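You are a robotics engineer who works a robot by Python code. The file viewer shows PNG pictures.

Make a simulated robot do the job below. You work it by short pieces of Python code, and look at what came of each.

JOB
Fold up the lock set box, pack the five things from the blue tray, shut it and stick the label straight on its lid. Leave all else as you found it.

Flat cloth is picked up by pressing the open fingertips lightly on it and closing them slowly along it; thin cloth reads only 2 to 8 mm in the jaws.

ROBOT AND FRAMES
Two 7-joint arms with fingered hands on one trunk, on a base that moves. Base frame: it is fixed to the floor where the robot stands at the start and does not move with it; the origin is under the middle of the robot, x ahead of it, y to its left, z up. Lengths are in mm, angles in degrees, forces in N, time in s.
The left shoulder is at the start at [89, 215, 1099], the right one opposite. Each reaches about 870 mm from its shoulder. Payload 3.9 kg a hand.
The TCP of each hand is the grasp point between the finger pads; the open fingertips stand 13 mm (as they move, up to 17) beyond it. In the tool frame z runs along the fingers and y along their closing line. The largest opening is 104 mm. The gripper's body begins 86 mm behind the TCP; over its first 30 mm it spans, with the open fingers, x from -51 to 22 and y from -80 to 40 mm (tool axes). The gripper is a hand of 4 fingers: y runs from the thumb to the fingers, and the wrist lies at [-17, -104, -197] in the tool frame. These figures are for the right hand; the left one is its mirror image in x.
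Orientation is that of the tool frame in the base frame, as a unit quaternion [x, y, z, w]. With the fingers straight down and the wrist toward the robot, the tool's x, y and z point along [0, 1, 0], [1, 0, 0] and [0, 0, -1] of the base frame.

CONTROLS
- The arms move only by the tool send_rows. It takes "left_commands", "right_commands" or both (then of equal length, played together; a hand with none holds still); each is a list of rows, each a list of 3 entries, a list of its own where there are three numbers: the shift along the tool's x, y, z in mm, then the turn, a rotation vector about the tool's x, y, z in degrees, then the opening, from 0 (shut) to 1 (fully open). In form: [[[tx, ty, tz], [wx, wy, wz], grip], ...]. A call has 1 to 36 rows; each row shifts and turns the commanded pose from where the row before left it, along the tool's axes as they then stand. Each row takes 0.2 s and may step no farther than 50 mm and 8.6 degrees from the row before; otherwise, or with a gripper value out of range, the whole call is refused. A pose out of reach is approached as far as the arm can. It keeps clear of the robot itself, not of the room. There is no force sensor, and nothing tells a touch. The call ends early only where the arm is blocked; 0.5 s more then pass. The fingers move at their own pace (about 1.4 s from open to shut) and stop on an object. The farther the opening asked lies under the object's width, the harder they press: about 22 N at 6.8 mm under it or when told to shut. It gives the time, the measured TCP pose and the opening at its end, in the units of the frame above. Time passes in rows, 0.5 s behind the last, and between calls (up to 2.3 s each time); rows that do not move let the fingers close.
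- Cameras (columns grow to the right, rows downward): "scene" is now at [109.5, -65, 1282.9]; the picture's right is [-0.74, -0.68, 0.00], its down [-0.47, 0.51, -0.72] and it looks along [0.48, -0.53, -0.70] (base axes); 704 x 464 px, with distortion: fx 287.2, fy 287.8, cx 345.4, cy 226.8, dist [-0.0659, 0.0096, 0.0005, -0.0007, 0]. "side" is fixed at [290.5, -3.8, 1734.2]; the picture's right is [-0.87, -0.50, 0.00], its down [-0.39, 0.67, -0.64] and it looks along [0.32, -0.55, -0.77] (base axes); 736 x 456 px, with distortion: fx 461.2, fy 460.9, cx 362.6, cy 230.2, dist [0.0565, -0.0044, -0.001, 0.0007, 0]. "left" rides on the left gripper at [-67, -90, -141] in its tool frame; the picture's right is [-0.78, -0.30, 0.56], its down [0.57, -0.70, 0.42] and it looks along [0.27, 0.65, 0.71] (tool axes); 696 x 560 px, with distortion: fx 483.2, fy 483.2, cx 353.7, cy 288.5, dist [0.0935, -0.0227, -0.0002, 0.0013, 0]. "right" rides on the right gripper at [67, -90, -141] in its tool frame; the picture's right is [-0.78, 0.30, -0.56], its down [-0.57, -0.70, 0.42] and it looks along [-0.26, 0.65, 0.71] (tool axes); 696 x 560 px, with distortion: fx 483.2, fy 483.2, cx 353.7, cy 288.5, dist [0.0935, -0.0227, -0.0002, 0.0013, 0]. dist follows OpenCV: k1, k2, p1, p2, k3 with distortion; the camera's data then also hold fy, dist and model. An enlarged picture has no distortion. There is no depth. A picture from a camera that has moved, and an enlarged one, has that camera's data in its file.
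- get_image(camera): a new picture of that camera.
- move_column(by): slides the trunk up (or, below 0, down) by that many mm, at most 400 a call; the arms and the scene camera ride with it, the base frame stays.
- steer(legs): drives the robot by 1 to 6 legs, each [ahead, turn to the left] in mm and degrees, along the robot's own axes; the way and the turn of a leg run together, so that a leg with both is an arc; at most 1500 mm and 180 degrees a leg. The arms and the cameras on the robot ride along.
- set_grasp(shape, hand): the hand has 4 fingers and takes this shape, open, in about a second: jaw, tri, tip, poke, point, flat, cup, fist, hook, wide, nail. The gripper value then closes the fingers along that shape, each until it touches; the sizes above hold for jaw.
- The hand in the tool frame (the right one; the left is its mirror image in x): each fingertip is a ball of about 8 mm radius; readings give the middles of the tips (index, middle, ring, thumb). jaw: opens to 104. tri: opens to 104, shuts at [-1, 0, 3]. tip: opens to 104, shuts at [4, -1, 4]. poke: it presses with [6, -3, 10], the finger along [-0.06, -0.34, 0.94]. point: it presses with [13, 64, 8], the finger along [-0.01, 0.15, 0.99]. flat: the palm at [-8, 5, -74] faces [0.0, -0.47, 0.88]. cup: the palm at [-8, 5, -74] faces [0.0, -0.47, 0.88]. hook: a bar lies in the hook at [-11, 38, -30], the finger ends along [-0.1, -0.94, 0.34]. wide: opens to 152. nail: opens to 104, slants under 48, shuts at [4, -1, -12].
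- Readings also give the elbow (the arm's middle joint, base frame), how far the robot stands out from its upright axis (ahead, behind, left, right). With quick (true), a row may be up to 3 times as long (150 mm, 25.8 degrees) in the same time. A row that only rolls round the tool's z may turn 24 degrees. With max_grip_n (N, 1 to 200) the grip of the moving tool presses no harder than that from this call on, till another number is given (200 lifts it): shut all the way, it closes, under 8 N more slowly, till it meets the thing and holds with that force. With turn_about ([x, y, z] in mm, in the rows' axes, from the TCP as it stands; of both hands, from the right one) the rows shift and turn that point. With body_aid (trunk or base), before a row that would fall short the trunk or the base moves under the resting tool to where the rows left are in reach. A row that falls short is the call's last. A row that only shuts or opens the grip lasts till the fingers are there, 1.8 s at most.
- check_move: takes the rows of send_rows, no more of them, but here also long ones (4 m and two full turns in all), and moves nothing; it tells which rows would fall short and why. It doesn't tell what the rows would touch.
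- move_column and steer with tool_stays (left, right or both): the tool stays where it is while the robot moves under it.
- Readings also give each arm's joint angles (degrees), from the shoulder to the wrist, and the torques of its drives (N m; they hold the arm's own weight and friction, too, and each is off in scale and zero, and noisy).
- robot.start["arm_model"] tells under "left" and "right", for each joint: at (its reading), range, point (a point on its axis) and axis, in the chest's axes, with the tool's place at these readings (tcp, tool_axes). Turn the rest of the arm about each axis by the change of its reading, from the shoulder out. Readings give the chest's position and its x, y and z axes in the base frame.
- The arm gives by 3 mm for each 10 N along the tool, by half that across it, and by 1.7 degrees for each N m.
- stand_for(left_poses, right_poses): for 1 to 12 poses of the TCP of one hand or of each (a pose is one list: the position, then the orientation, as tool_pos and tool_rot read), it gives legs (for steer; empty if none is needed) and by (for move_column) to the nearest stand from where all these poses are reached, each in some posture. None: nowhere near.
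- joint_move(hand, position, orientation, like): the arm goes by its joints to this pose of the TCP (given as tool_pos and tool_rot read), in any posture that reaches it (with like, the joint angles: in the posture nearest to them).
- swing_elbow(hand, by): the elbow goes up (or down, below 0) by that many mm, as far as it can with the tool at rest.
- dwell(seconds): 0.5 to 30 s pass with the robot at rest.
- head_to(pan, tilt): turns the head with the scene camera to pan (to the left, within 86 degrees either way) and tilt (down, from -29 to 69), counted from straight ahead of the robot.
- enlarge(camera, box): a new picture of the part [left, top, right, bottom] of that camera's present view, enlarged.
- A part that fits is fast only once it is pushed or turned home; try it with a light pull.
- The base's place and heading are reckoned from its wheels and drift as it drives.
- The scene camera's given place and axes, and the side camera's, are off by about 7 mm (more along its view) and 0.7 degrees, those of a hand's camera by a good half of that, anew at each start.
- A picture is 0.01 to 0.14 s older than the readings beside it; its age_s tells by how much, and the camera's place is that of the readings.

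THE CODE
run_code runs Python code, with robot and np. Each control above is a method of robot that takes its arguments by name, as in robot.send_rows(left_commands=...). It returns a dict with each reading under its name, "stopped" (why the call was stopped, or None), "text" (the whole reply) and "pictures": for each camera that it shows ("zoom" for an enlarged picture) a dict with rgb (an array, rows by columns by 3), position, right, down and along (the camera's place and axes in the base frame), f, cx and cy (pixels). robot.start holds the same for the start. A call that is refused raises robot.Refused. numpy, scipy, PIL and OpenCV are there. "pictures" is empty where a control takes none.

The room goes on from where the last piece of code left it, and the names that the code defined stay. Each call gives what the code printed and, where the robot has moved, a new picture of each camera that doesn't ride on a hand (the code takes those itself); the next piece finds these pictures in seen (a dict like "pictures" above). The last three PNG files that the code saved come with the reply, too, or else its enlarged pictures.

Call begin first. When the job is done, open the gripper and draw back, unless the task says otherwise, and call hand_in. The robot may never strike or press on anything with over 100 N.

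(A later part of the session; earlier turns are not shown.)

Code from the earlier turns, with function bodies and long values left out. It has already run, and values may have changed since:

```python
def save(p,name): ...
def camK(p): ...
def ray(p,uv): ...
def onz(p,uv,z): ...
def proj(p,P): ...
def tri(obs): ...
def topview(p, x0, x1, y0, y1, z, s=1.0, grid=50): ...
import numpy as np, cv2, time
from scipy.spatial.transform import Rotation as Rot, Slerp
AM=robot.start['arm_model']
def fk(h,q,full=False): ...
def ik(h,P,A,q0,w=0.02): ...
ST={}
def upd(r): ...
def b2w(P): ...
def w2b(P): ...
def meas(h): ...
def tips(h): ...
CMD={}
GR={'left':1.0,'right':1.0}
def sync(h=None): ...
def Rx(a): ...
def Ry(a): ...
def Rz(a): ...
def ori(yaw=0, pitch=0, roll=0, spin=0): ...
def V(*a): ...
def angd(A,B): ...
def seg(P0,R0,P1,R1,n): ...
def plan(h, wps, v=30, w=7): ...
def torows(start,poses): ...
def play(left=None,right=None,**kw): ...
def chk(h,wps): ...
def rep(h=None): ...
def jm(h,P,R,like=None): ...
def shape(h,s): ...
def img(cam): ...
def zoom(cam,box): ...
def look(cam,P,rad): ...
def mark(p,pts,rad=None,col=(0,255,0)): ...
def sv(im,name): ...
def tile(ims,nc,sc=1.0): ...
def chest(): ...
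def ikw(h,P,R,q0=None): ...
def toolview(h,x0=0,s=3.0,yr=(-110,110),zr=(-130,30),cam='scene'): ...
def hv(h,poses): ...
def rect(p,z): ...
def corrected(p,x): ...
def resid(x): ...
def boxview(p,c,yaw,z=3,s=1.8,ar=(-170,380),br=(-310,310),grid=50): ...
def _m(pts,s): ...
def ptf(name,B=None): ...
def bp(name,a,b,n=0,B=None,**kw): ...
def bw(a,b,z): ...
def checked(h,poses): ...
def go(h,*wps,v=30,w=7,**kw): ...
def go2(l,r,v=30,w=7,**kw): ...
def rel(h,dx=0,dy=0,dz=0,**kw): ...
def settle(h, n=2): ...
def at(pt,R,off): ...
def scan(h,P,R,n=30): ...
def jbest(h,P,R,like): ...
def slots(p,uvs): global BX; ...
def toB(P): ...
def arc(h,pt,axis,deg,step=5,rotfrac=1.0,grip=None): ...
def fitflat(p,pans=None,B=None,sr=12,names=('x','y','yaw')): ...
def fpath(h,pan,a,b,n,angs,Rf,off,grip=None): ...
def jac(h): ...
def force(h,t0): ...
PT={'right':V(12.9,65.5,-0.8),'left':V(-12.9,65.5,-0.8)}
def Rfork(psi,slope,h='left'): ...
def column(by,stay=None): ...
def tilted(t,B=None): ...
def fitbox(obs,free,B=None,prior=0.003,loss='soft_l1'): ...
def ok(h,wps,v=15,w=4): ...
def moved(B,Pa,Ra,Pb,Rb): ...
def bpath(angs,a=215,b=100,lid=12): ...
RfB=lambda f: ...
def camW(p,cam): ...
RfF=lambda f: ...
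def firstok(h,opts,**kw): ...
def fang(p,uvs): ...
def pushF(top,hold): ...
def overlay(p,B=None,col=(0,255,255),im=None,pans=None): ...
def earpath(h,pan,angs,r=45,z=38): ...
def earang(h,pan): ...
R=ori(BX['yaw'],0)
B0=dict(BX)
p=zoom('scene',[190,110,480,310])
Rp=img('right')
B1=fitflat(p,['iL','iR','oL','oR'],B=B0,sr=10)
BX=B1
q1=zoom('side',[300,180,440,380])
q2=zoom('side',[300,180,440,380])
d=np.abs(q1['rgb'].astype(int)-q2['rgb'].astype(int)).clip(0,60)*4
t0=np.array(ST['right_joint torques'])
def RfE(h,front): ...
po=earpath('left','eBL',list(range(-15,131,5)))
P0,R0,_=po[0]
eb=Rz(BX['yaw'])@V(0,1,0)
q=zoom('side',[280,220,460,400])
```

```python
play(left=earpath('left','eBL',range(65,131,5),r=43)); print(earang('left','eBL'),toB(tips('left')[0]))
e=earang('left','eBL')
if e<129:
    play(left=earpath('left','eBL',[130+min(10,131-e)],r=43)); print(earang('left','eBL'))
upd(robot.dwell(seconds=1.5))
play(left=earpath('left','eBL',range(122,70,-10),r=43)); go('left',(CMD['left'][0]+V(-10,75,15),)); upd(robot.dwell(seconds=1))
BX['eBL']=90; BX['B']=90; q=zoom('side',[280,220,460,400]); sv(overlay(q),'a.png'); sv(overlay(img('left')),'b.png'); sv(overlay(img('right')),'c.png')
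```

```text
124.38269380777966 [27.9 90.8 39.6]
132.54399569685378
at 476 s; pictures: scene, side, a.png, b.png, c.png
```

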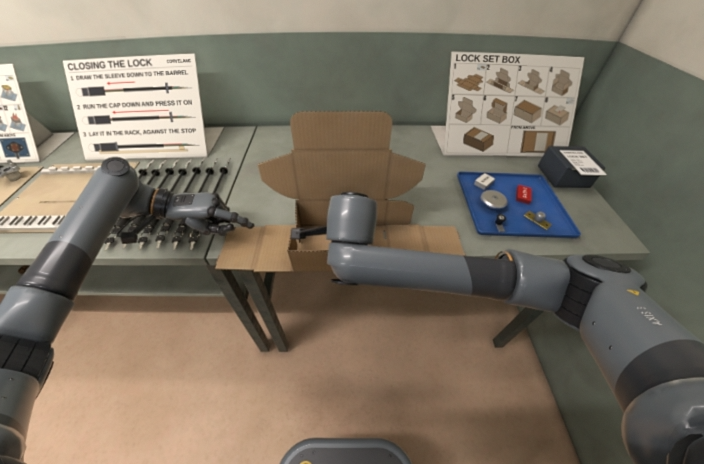

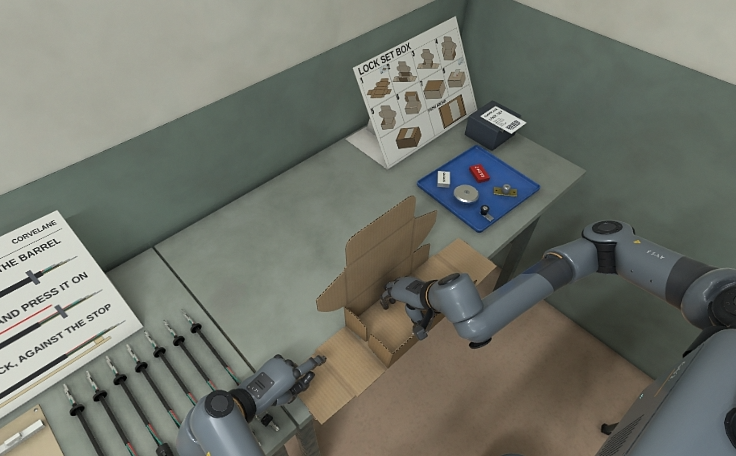

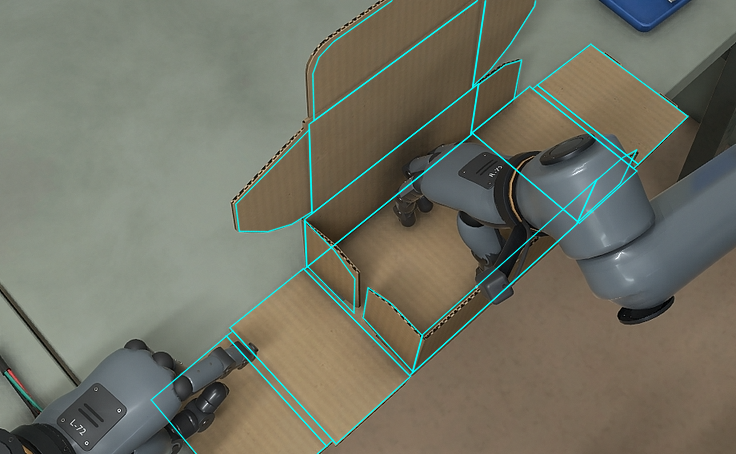

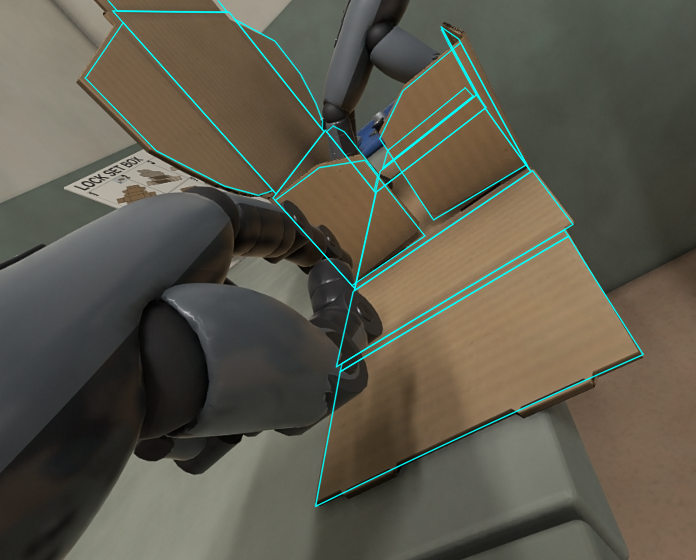

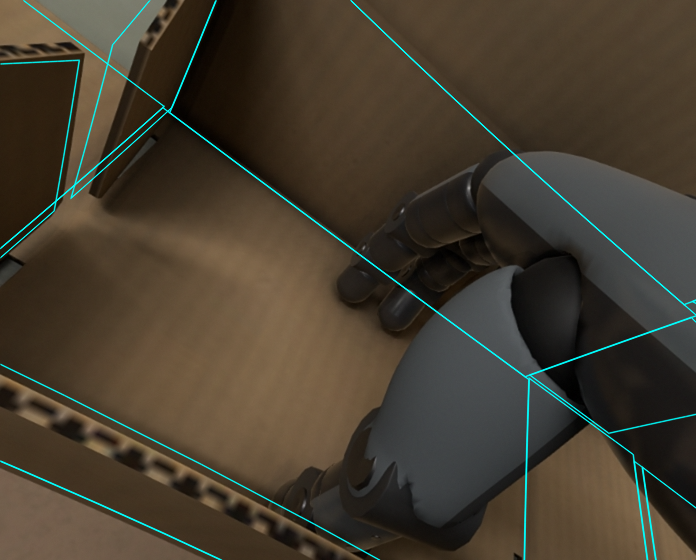

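```python
BX.update(eBL=95,B=88.5,F=86)
go('right',(bw(-6,0,26),None,0.55),v=6); go('right',(bw(-5,0,115),),v=15)
firstok('right',[[(bw(-50,-80,130),ori(25,15)),(bw(-90,-250,110),ori(55,30))]],v=30)
shape('right','point')
rel('left',dz=100); shape('left','jaw'); go('left',(None,None,0.55))
R=ori(BX['yaw'],0)
firstok('left',[[(bw(-60,130,140),ori(-45,15)),(bw(-12,15,125),R)],[(bw(-40,130,140),ori(-30,5)),(bw(-12,15,125),R)]],v=30); settle('left'); rep(); print(ST['left_fingertips'])
go('left',(bw(-3,10,100),),(bw(-3,10,24),),v=12); settle('left'); tl=np.array(ST['left_joint torques'])
go('left',(bw(-3,10,9),),v=4); rep('left'); print(force('left',tl),[toB(t) for t in tips('left')])
p=zoom('scene',[190,100,480,300]); sv(overlay(p),'a.png'); sv(overlay(img('left')),'b.png'); sv(overlay(img('right')),'c.png')
```

```text
option 0
option 0
left tcp [ 18.5  15.5 125.1] err [-1.6 -0.1  0.1] ang 0.5 gap 57.4 q [49, 36, -51, 122, 28, -100, 72]
right tcp [ -57.  -250.2  110.3] err [ 0.6 -0.7  0.3] ang 0.3 gap 96.1 q [-32, 98, 1, 121, 0, 28, 68]
[[-9.6, 35.7, 4.3], [10.7, 37.0, 4.0], [32.7, 36.8, -0.8], [0.4, -37.3, 2.9]]
left tcp [28.7 10.3 16.5] err [-0.4 -0.3  7.5] ang 0.6 gap 56.9 q [42, 35, -60, 113, 18, -87, 74]
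[-1.4  2.  10.3] [array([32.3, -0.2, 12.4]), array([33.7, 20.1, 12.6]), array([33.7, 42.1, 17.3]), array([-40.6,  10.4,  13.4])]
at 497 s; pictures: scene, side, a.png, b.png, c.png
```

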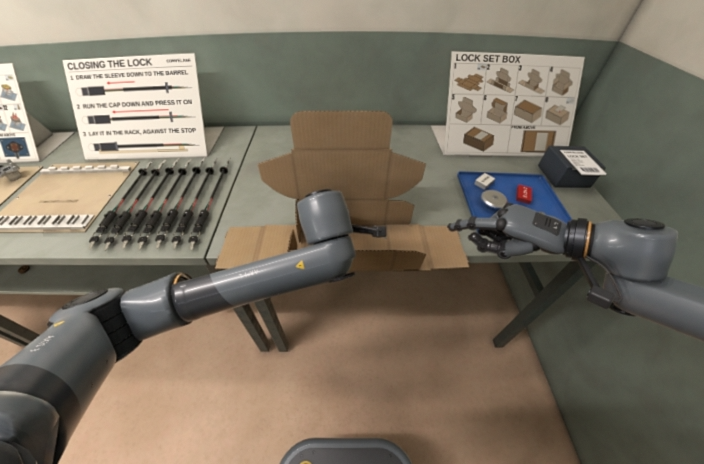

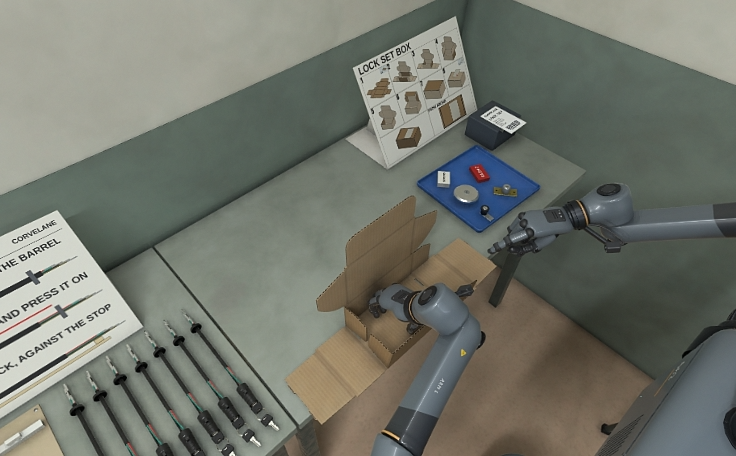

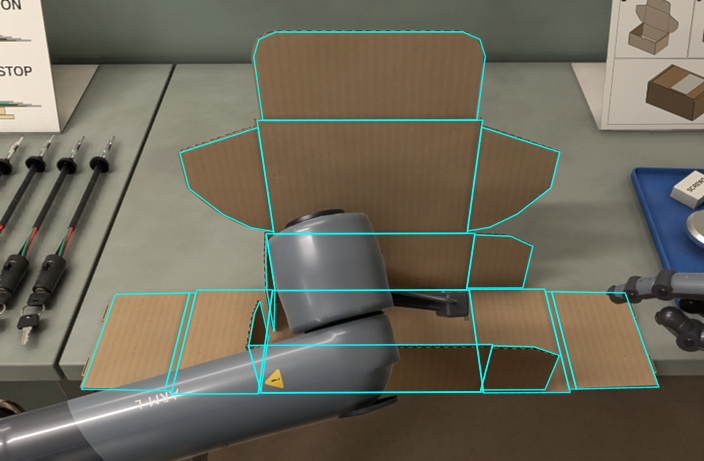

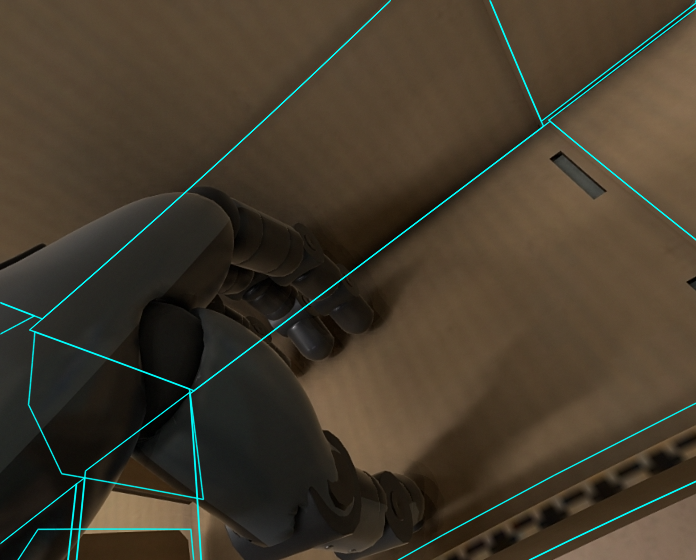

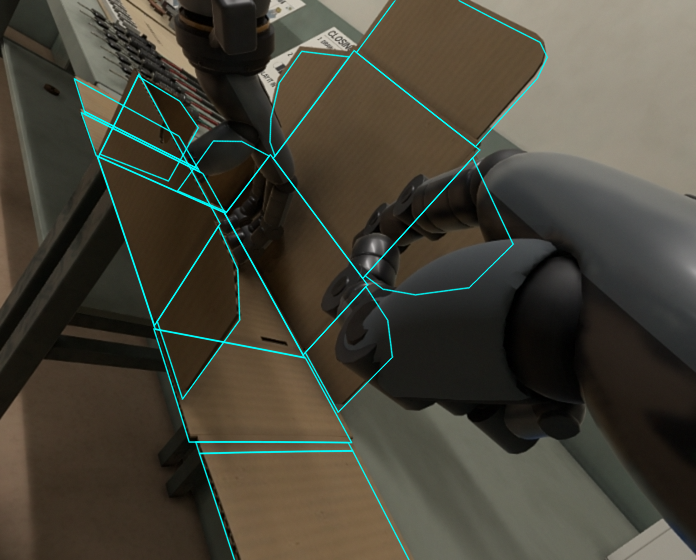

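```python
def armpts(h,q=None):
    c,A=chest(); q=np.array(ST[h+'_joint angles']) if q is None else q
    P,R,pts=fk(h,q,True); q5=np.array(q,float); 
    d=pts[5]-pts[4]; m=AM[h]
    # axis of joint 5 now
    Rr=np.eye(3)
    for i in range(4): 
        a=np.array(m['axis'][i]); Rr=Rr@Rot.from_rotvec(a/np.linalg.norm(a)*np.radians(q[i]-m['at'][i])).as_matrix()
    a5=Rr@np.array(m['axis'][4]); w5=pts[4]+a5*(d@a5)
    cam=P+R@V(67 if h=='right' else -67,-90,-141)
    return {k:(c+A@v).round() for k,v in dict(w6=pts[5],w5=w5,elbow=pts[3],cam=cam).items()}
BX['F']=89
po=earpath('right','eFR',list(range(-20,131,5)),r=44); P0,R0,_=po[0]
go('right',(P0+V(-20,-40,40),R0),(P0,R0),v=25); settle('right'); rep('right'); checked('right',po); print(armpts('right'))
play(right=earpath('right','eFR',range(-15,131,5),r=44)); e=earang('right','eFR'); print(e,armpts('right'))
if e<130:
    play(right=earpath('right','eFR',[130+min(10,131-e)],r=44)); print(earang('right','eFR'))
upd(robot.dwell(seconds=1.5))
play(right=earpath('right','eFR',range(122,60,-10),r=44)); go('right',(CMD['right'][0]+V(0,-60,25),)); upd(robot.dwell(seconds=1))
BX['eFR']=92; sv(overlay(img('right')),'b.png'); sv(overlay(zoom('scene',[310,170,470,290])),'a.png')
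```

```text
right tcp [ -70.6 -199.4    1.3] err [ 0.3 -0.4 -0.9] ang 0.3 gap 96.1 q [1, 81, -40, 111, -13, 32, 62]
{'w6': array([-139., -380.,  114.]), 'w5': array([-174., -385.,   63.]), 'elbow': array([-428., -508.,  257.]), 'cam': array([-197., -307.,   75.])}
127.86403222501492 {'w6': array([  33., -332.,  116.]), 'w5': array([  14., -353.,   61.]), 'elbow': array([-279., -442.,  214.]), 'cam': array([ -51., -291.,   76.])}
132.01727953630495
at 513 s; pictures: scene, side, b.png, a.png
```

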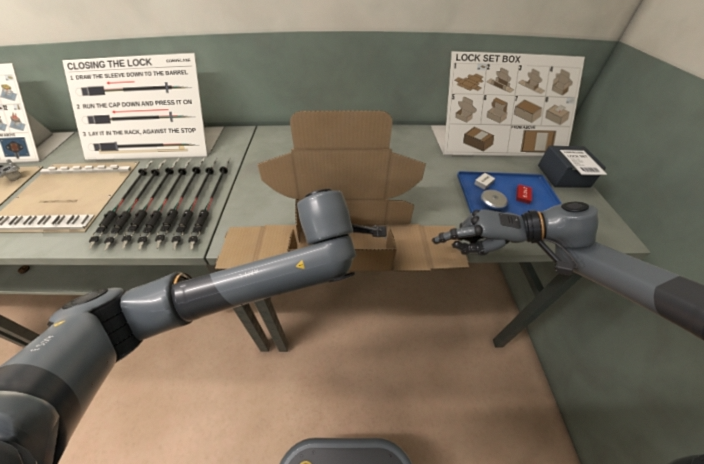

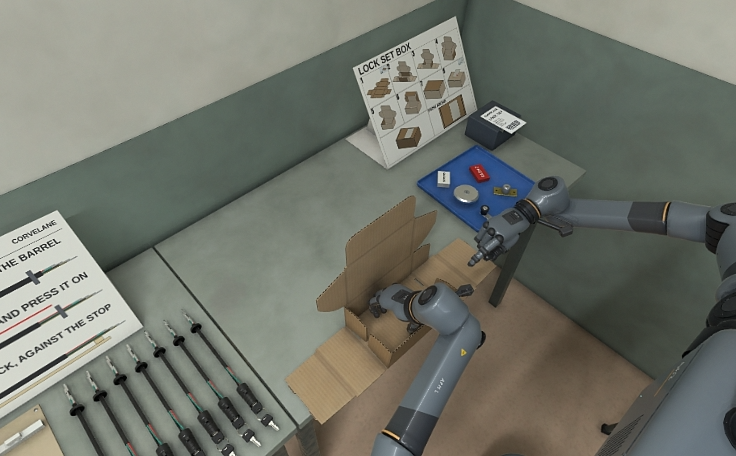

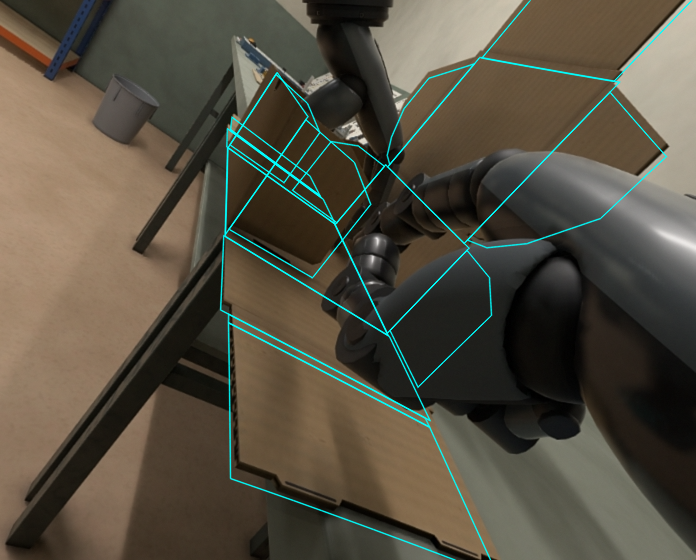

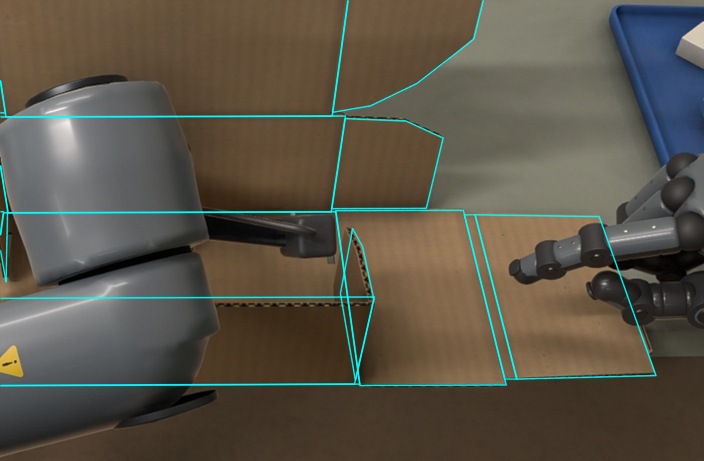

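```python
BX.update(F=86,eFR=94)
rel('right',dx=-40,dy=-20,dz=130,v=30)
po=earpath('right','eBR',list(range(-15,131,5)),r=44); P0,R0,_=po[0]
q_,e_=ikw('right',P0,R0,[50,36,-19,43,108,-89,-89]); print(q_,e_,armpts('right',q_))
jbest('right',V(-20,-290,170),ori(75,28),[15, 56, -9, 88, 124, -74, -77]); print(armpts('right'))
eb=Rz(BX['yaw'])@V(0,1,0)
go('right',(P0-eb*60+V(0,0,60),R0),v=25); print(armpts('right')); rep('right')
```

```text
[ 51.2  34.1 -19.6  42.7 107.8 -88.6 -88.4] 0.0006337714831955805 {'w6': array([ 142., -388.,  131.]), 'w5': array([ 142., -362.,  186.]), 'elbow': array([-200., -342.,  203.]), 'cam': array([  60., -347.,   88.])}
ik [  8.  71.   7. 106. 131. -73. -59.] 0.0
right tcp [ -20.4 -289.4  169.3] err [-0.4  0.6 -0.7] ang 0.3 gap 95.9 q [8, 69, 9, 106, 128, -74, -57]
{'w6': array([ -54., -472.,  295.]), 'w5': array([ -80., -442.,  342.]), 'elbow': array([-398., -496.,  226.]), 'cam': array([-124., -413.,  252.])}
{'w6': array([ 141., -447.,  191.]), 'w5': array([ 137., -421.,  247.]), 'elbow': array([-200., -368.,  232.]), 'cam': array([  58., -406.,  149.])}
right tcp [ 131.5 -263.3   65.7] err [-0.3 -0.1 -0.3] ang 0.2 gap 95.9 q [54, 41, -18, 42, 110, -96, -86]
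at 521 s; pictures: scene, side
```

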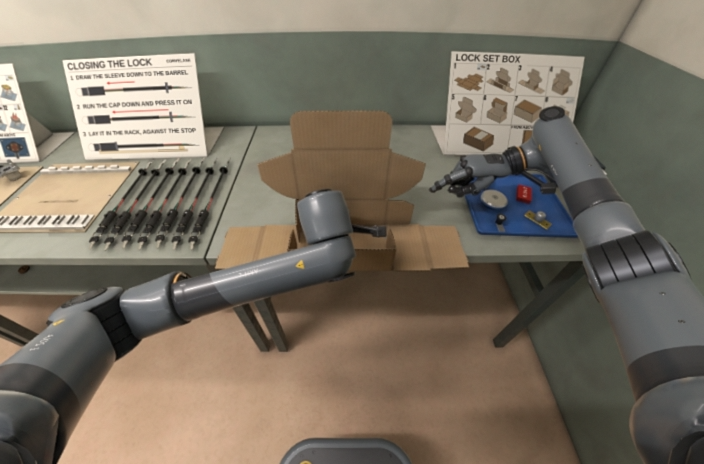

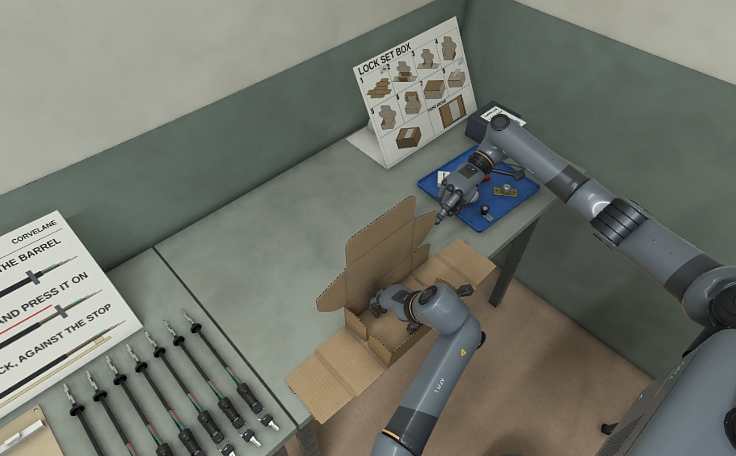

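```python
go('right',(P0-eb*35+V(0,0,8),R0),(P0,R0),v=15); settle('right'); checked('right',po)
play(right=earpath('right','eBR',range(-10,131,5),r=43)); e=earang('right','eBR'); print(e,armpts('right'))
if e<130:
    play(right=earpath('right','eBR',[130+min(10,131-e)],r=43)); print(earang('right','eBR'))
upd(robot.dwell(seconds=1.5))
play(right=earpath('right','eBR',range(122,70,-10),r=43)); go('right',(CMD['right'][0]+V(-20,-60,30),)); upd(robot.dwell(seconds=1))
BX['eBR']=94; sv(overlay(img('right')),'b.png'); sv(overlay(zoom('scene',[310,170,470,290])),'a.png'); sv(overlay(img('left')),'c.png')
```

```text
130.8315401018808 {'w6': array([  43., -327.,  131.]), 'w5': array([  22., -299.,  181.]), 'elbow': array([-300., -408.,  142.]), 'cam': array([ -31., -272.,   89.])}
at 535 s; pictures: scene, side, b.png, a.png, c.png
```

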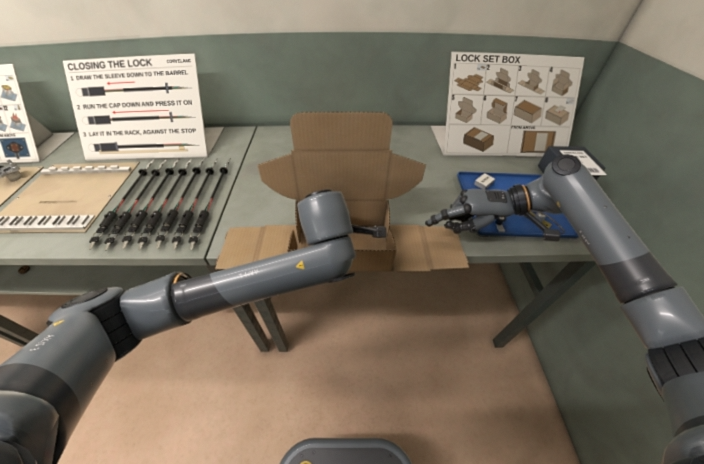

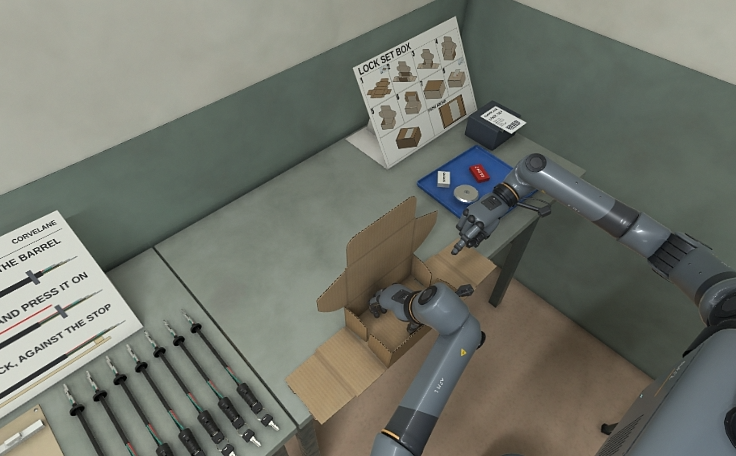

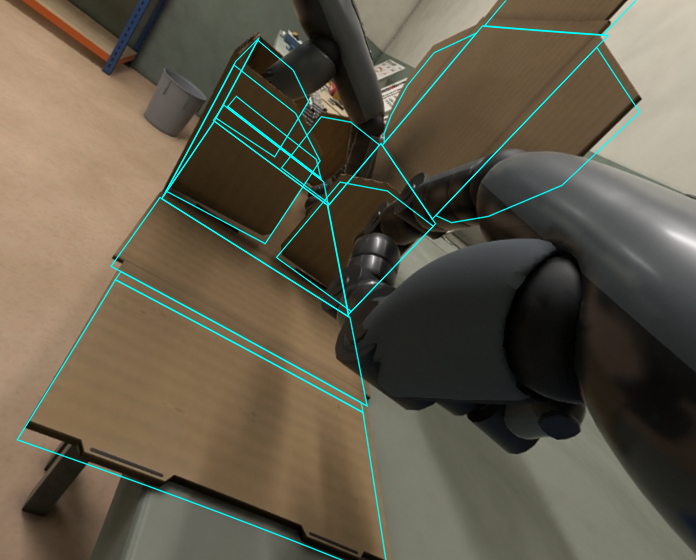

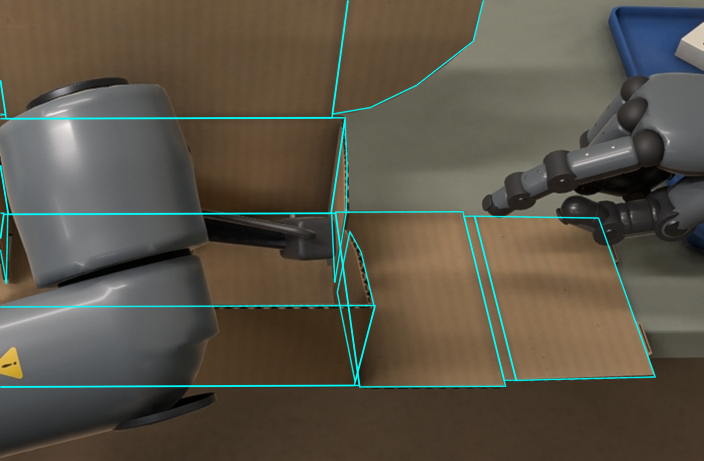

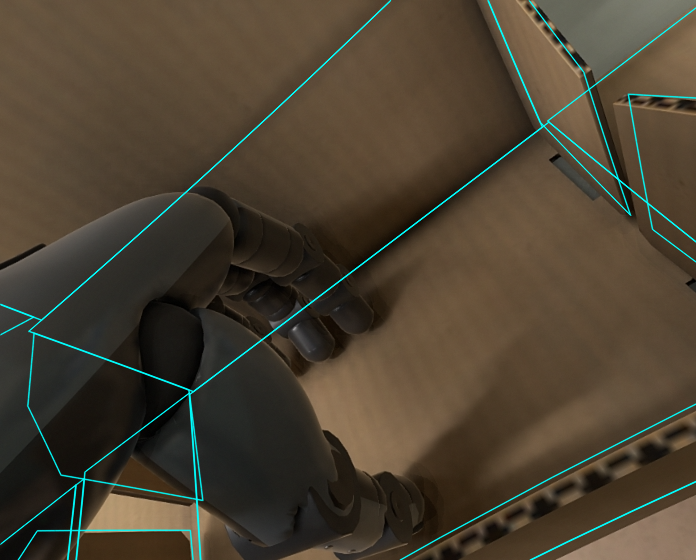

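```python
q=zoom('side',[300,180,460,380]); p=zoom('scene',[240,95,450,235])
BX.update(eBR=93,eFR=97)
B2=fitflat(p,['tuck','dL','dR'],sr=6,names=('B',)); B3=fitflat(q,['tuck','dL','dR'],sr=6,names=('B',))
BX['B']=B3['B']
sv(overlay(q),'a.png'); print(toB(bp('dR',207,-172,1.5)),toB(bp('dR',158,-120,1.5)))
```

```text
flat fit [84.] 3 med res 2.00
flat fit [90.6] 2 med res 0.49
[  64.1 -172.   141.5] [  64.6 -120.    92.5]
at 535 s; pictures: a.png
```

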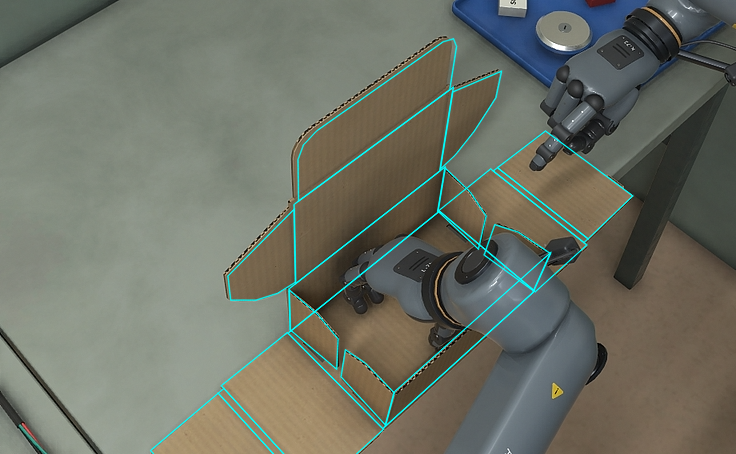

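```python
BX['B']=89.4
go('right',(V(-90,-290,100),ori(55,35)),v=30)
go('left',(bw(-3,10,26),),v=6); go('left',(bw(-4,10,125),),v=15)
R=ori(BX['yaw']-88,0)
firstok('left',[[(bw(-35,60,135),ori(-45,5)),(bw(-10,100,125),R,1.0)]],v=25); settle('left')
go('left',(bw(-10,100,24),),v=12); settle('left'); tl=np.array(ST['left_joint torques'])
go('left',(bw(-10,100,5),),v=4); rep('left'); print(force('left',tl),[toB(t) for t in tips('left')],armpts('left'))
def sideR(h,o):
    s_=1 if h=='left' else -1; u=np.clip((o-15)/75,0,1)
    return ori(BX['yaw']-s_*(20+55*u),63-23*u)
def sidepose(h,o,s,i,r=55,a=-46,n=-9.5,R=None):
    s_=1 if h=='left' else -1; k='L' if h=='left' else 'R'
    R=sideR(h,o) if R is None else R
    return (at(bp('i'+k,a,s_*(200+r),n,B=dict(BX,**{'o'+k:o,'s'+k:s,'i'+k:i})),R,PT[h]),R,GR[h])
P0,R0,_=sidepose('right',0,0,0,n=-17)
print(P0+R0@PT['right'],scan('right',P0,R0)[:3])
path=[(P0+V(-60,0,30),R0),(P0+V(-45,0,0),R0),(P0,R0)]+[sidepose('right',o,min(o,15),min(o,13),a=-46+min(o,60)*0.5)[:2] for o in [0,10,20,40,60,90]]
print(ok('right',path))
sv(overlay(zoom('side',[280,180,500,400])),'a.png')
```

```text
option 0
left tcp [22.2 99.4 12.8] err [ 0.2 -1.1  7.8] ang 1.7 gap 95.1 q [37, 50, -38, 105, 88, -70, -43]
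[ 1.1  1.9 11. ] [array([-19.3,  39.9,  11.5]), array([ 3.2, 40.1, 11.6]), array([28. , 39.9, 14.1]), array([-11.6, 159.1,  10.2])] {'w6': array([ 32., 210., 208.]), 'w5': array([-12., 176., 233.]), 'elbow': array([-261.,  407.,  188.]), 'cam': array([-51., 191., 152.])}
[ -13.6 -254.5  -15.5] [(44, [-22, 43, -27, 100, 34, 39, -4], [-531.0, -411.0, 112.0]), (44, [-22, 43, -27, 100, 34, 38, -4], [-532.0, -410.0, 111.0]), (43, [-21, 45, -28, 101, 37, 39, -6], [-528.0, -416.0, 115.0])]
True
at 552 s; pictures: scene, side, a.png
```

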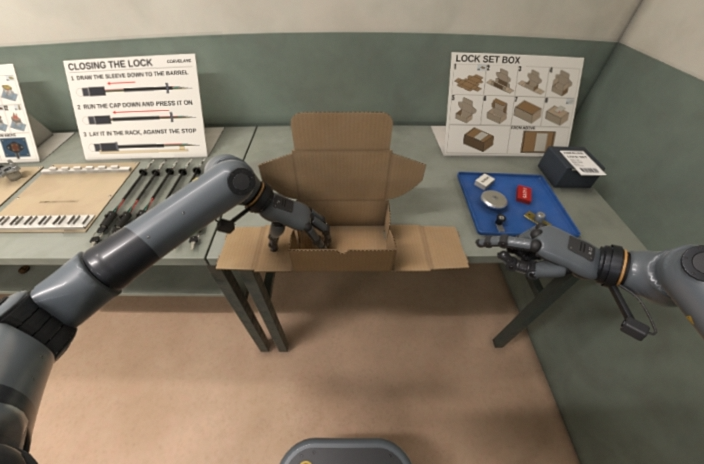

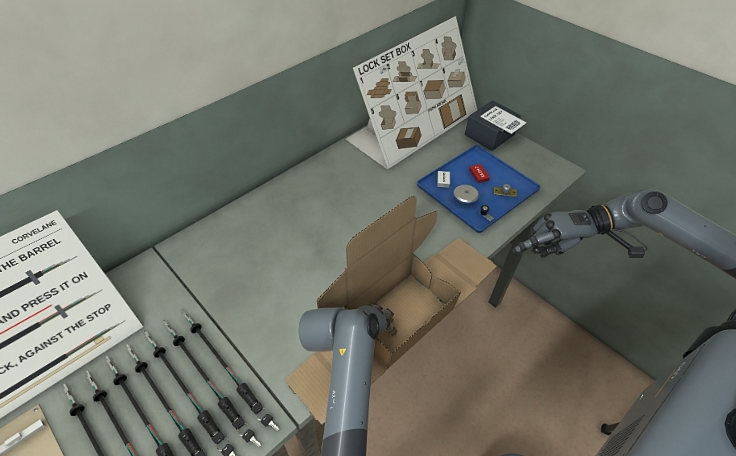

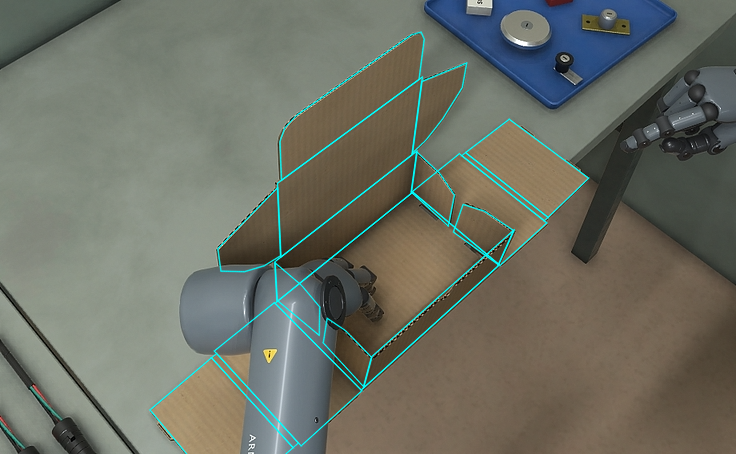

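```python
go('left',(bw(-10,100,1),),v=4); print(force('left',tl))
go('right',(P0+V(-60,0,60),R0),(P0+V(-45,0,0),R0),v=25); settle('right'); go('right',(P0,R0),v=10); rep('right'); print(tips('right')[0],armpts('right'))
def sp(h,o):
    u=min(o/35,1); return sidepose(h,o,15*u,13*u,a=-46+min(o,60)/6)
po=[sp('right',o) for o in np.arange(0,51,2.5)]; checked('right',po); play(right=po); rep(); print(toB(tips('right')[0]),force('left',tl),armpts('right'))
BX.update(oR=50,sR=15,iR=13)
sv(overlay(zoom('side',[330,170,530,370])),'a.png'); sv(overlay(zoom('scene',[300,130,490,290])),'b.png')
```

```text
[-0.6  3.7 18.7]
right tcp [ -35.3 -274.5  -72.5] err [1.1 2.  1.7] ang 0.2 gap 96.1 q [-25, 11, 13, 103, 132, -42, -114]
[ -14.4 -252.2  -17.2] {'w6': array([-236., -367.,  -75.]), 'w5': array([-237., -394.,  -20.]), 'elbow': array([-552., -284.,   55.]), 'cam': array([-213., -269.,  -87.])}
left tcp [ 21.3 100.4  14.7] err [-0.7 -0.2 13.7] ang 1.9 gap 92.7 q [38, 50, -39, 105, 88, -70, -43]
right tcp [ -23.3 -223.    71.6] err [ 0.3  0.3 -0.2] ang 0.3 gap 0.1 q [-19, 52, 6, 123, 130, -30, -76]
[ -38.  -186.7  121.3] [-3.2  5.2 20.2] {'w6': array([-164., -390.,  113.]), 'w5': array([-174., -379.,  172.]), 'elbow': array([-507., -455.,  153.]), 'cam': array([-187., -294.,   90.])}
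at 567 s; pictures: scene, side, a.png, b.png
```

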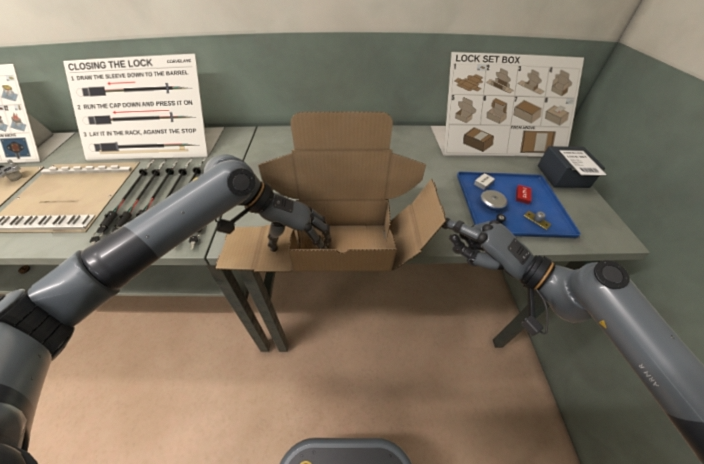

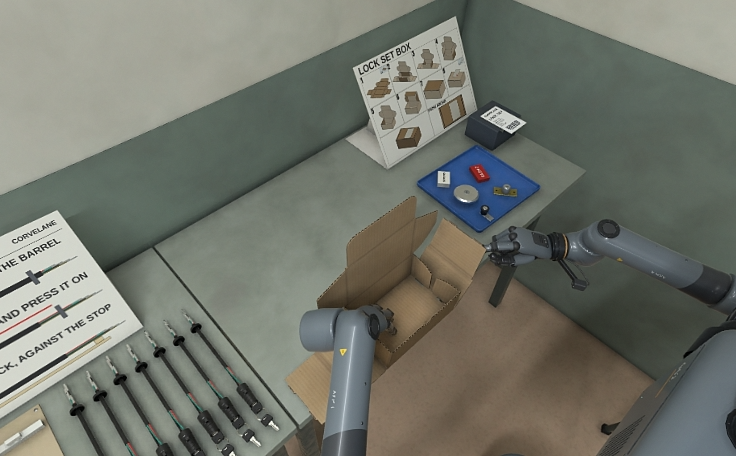

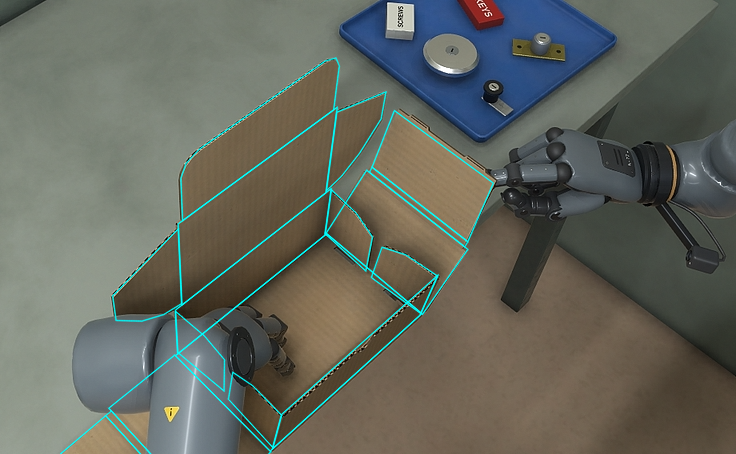

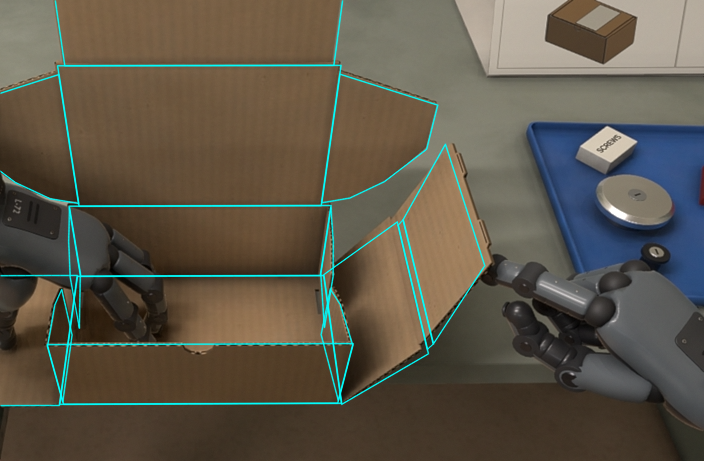

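```python
po=[sidepose('right',o,13,11,a=-36) for o in np.arange(53,90.1,3)]; checked('right',po); play(right=po); rep('right'); print(toB(tips('right')[0]),armpts('right'))
BX.update(oR=89,sR=13,iR=11)
sv(overlay(zoom('side',[330,170,530,370])),'a.png'); sv(overlay(zoom('scene',[300,130,490,290])),'b.png'); sv(overlay(img('right')),'c.png')
```

```text
right tcp [  -4.1 -144.1  106. ] err [0.6 2.7 2.3] ang 0.2 gap 96.1 q [12, 61, -12, 113, 127, -50, -63]
[-35.9 -95.4 146.7] {'w6': array([ -45., -349.,  188.]), 'w5': array([ -69., -329.,  242.]), 'elbow': array([-374., -473.,  186.]), 'cam': array([-113., -281.,  155.])}
at 575 s; pictures: scene, side, a.png, b.png, c.png
```

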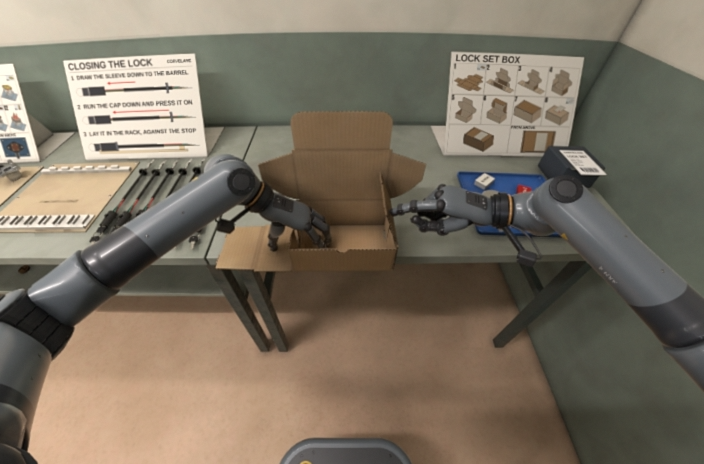

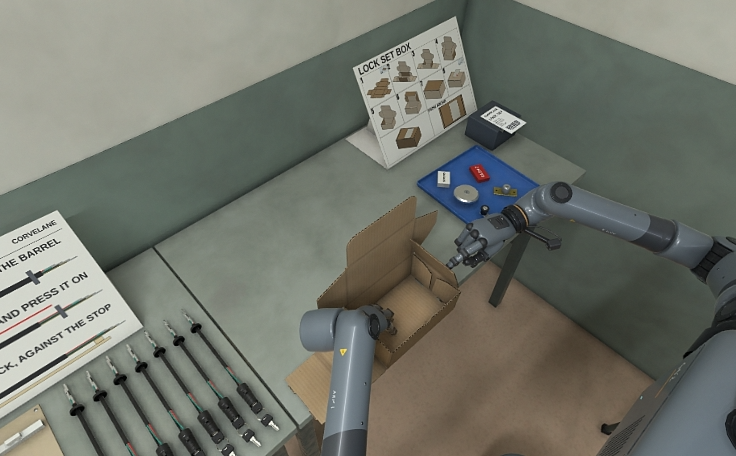

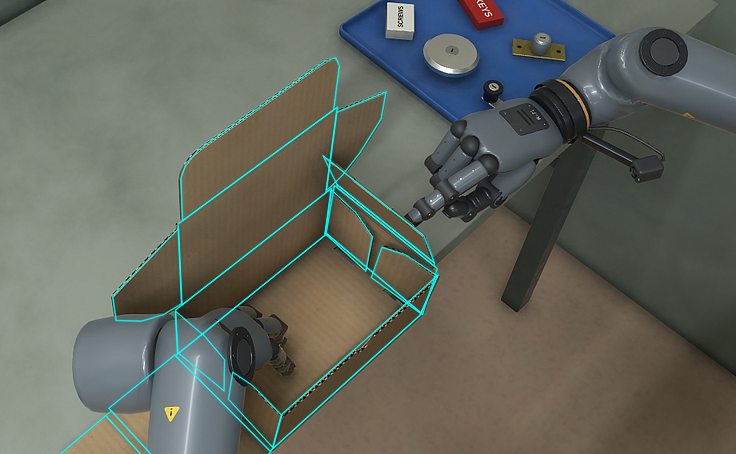

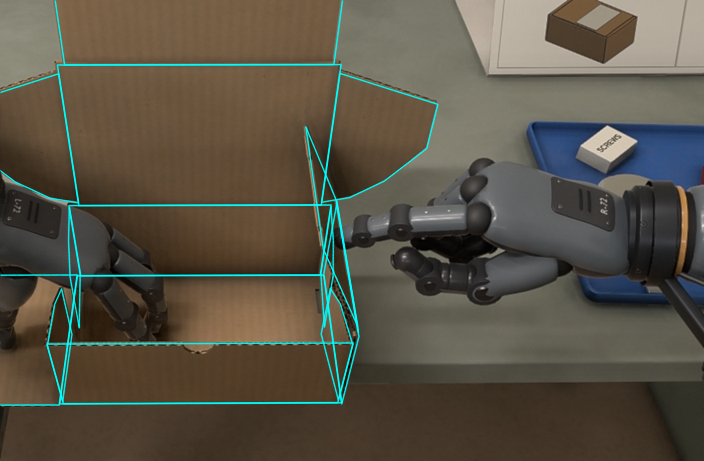

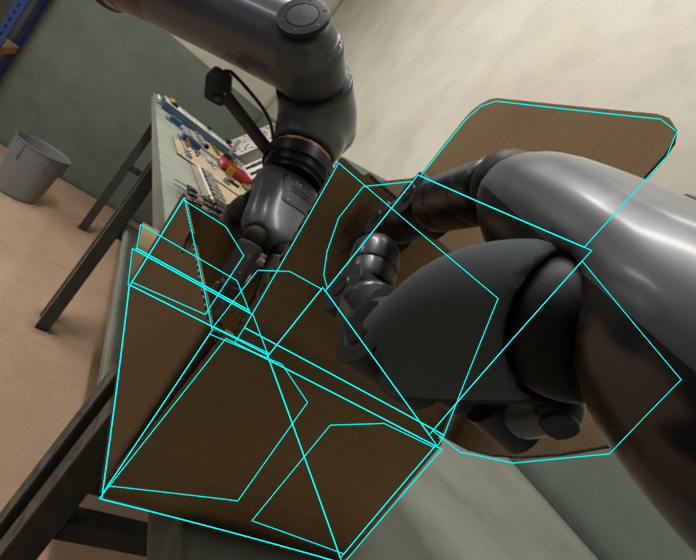

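```python
def overpose(h,S,o=90,r=55,a=-30):
    s_=1 if h=='left' else -1; u=np.clip((S-24)/76,0,1)
    s=13+(S-24)*0.62; i=S-s
    return sidepose(h,o,s,i,r=r,a=a,R=ori(BX['yaw']-s_*(75+5*u),40-35*u))
po=[overpose('right',S) for S in np.arange(28,101,4)]; checked('right',po); play(right=po); rep('right'); print(toB(tips('right')[0]),toB(po[-1][0]+po[-1][1]@PT['right']))
upd(robot.dwell(seconds=1.5))
BX.update(oR=90,sR=60,iR=40)
sv(overlay(zoom('side',[350,190,510,350])),'a.png'); sv(overlay(zoom('scene',[330,170,450,280])),'b.png'); sv(overlay(img('right')),'c.png')
```

```text
right tcp [   3.4 -111.9   83.9] err [-0.2  1.1  1.6] ang 0.3 gap 96.1 q [43, 63, -41, 115, 97, -61, -31]
[-30.2 -48.8  89.8] [-30.  -47.1  88.8]
at 584 s; pictures: scene, side, a.png, b.png, c.png
```

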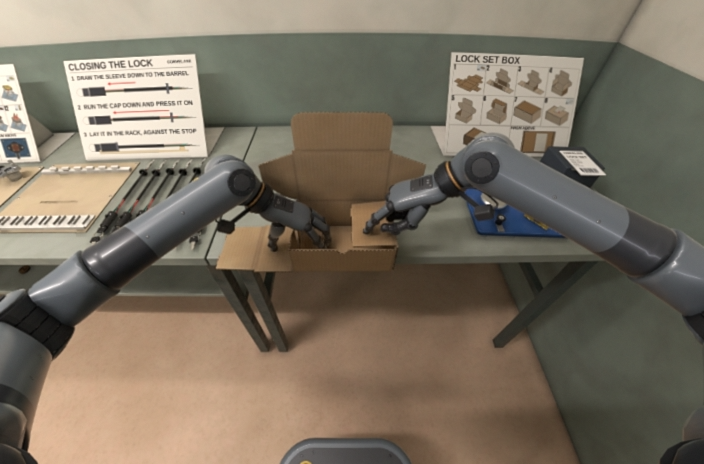

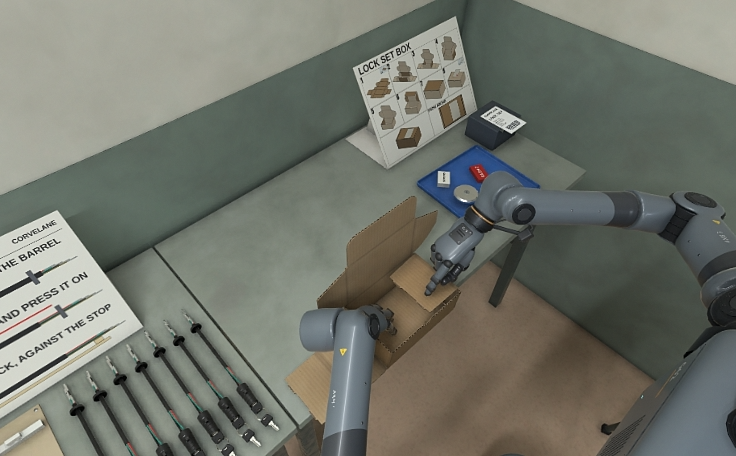

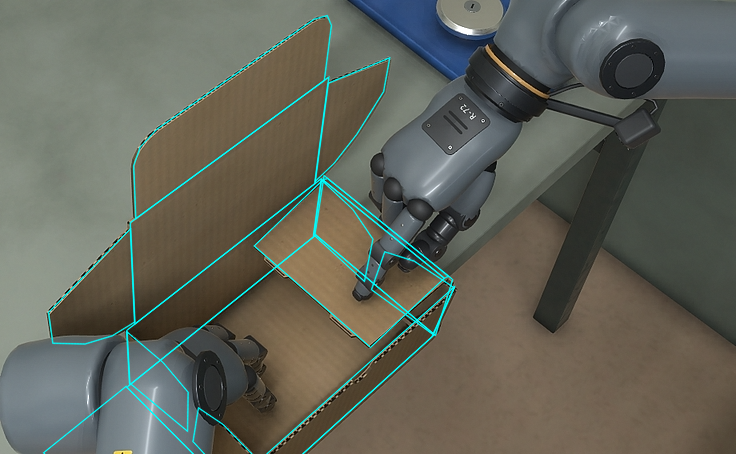

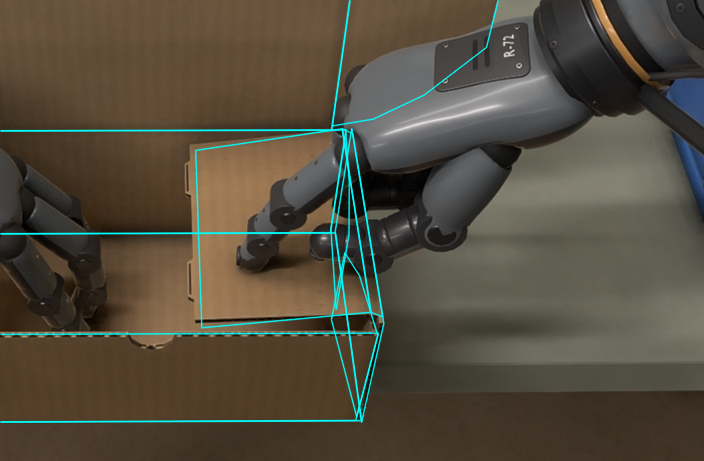

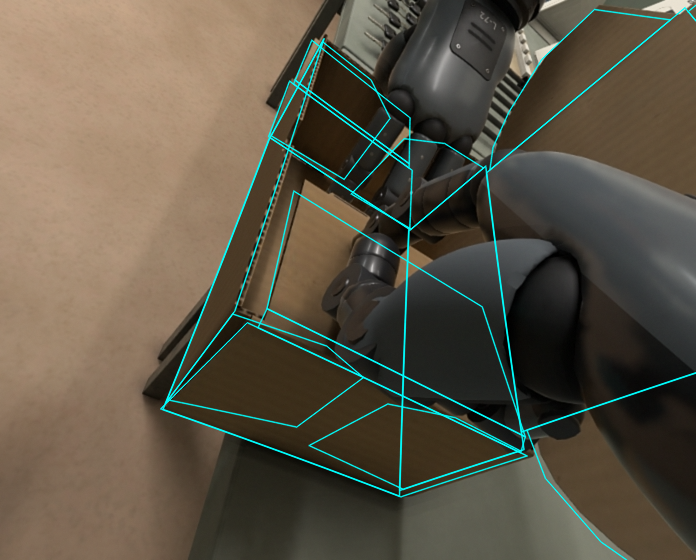

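```python
po=[overpose('right',S) for S in np.arange(94,39,-6)]+[sidepose('right',o,23,17,a=-30,R=ori(BX['yaw']+75,38)) for o in np.arange(86,41,-5)]
checked('right',po); play(right=po); go('right',(CMD['right'][0]+V(-10,-40,25),)); upd(robot.dwell(seconds=1)); rep('right')
BX.update(oR=58,sR=25,iR=10)
q=zoom('side',[350,190,510,350]); p=zoom('scene',[330,150,470,280]); Rp=img('right')
sv(overlay(q),'a.png'); sv(overlay(p),'b.png'); sv(overlay(Rp),'c.png')
```

```text
right tcp [  -7.3 -273.5  106.4] err [ 1.1  1.9 -0.3] ang 0.3 gap 0.0 q [8, 67, -2, 98, 138, -68, -74]
at 594 s; pictures: scene, side, a.png, b.png, c.png
```

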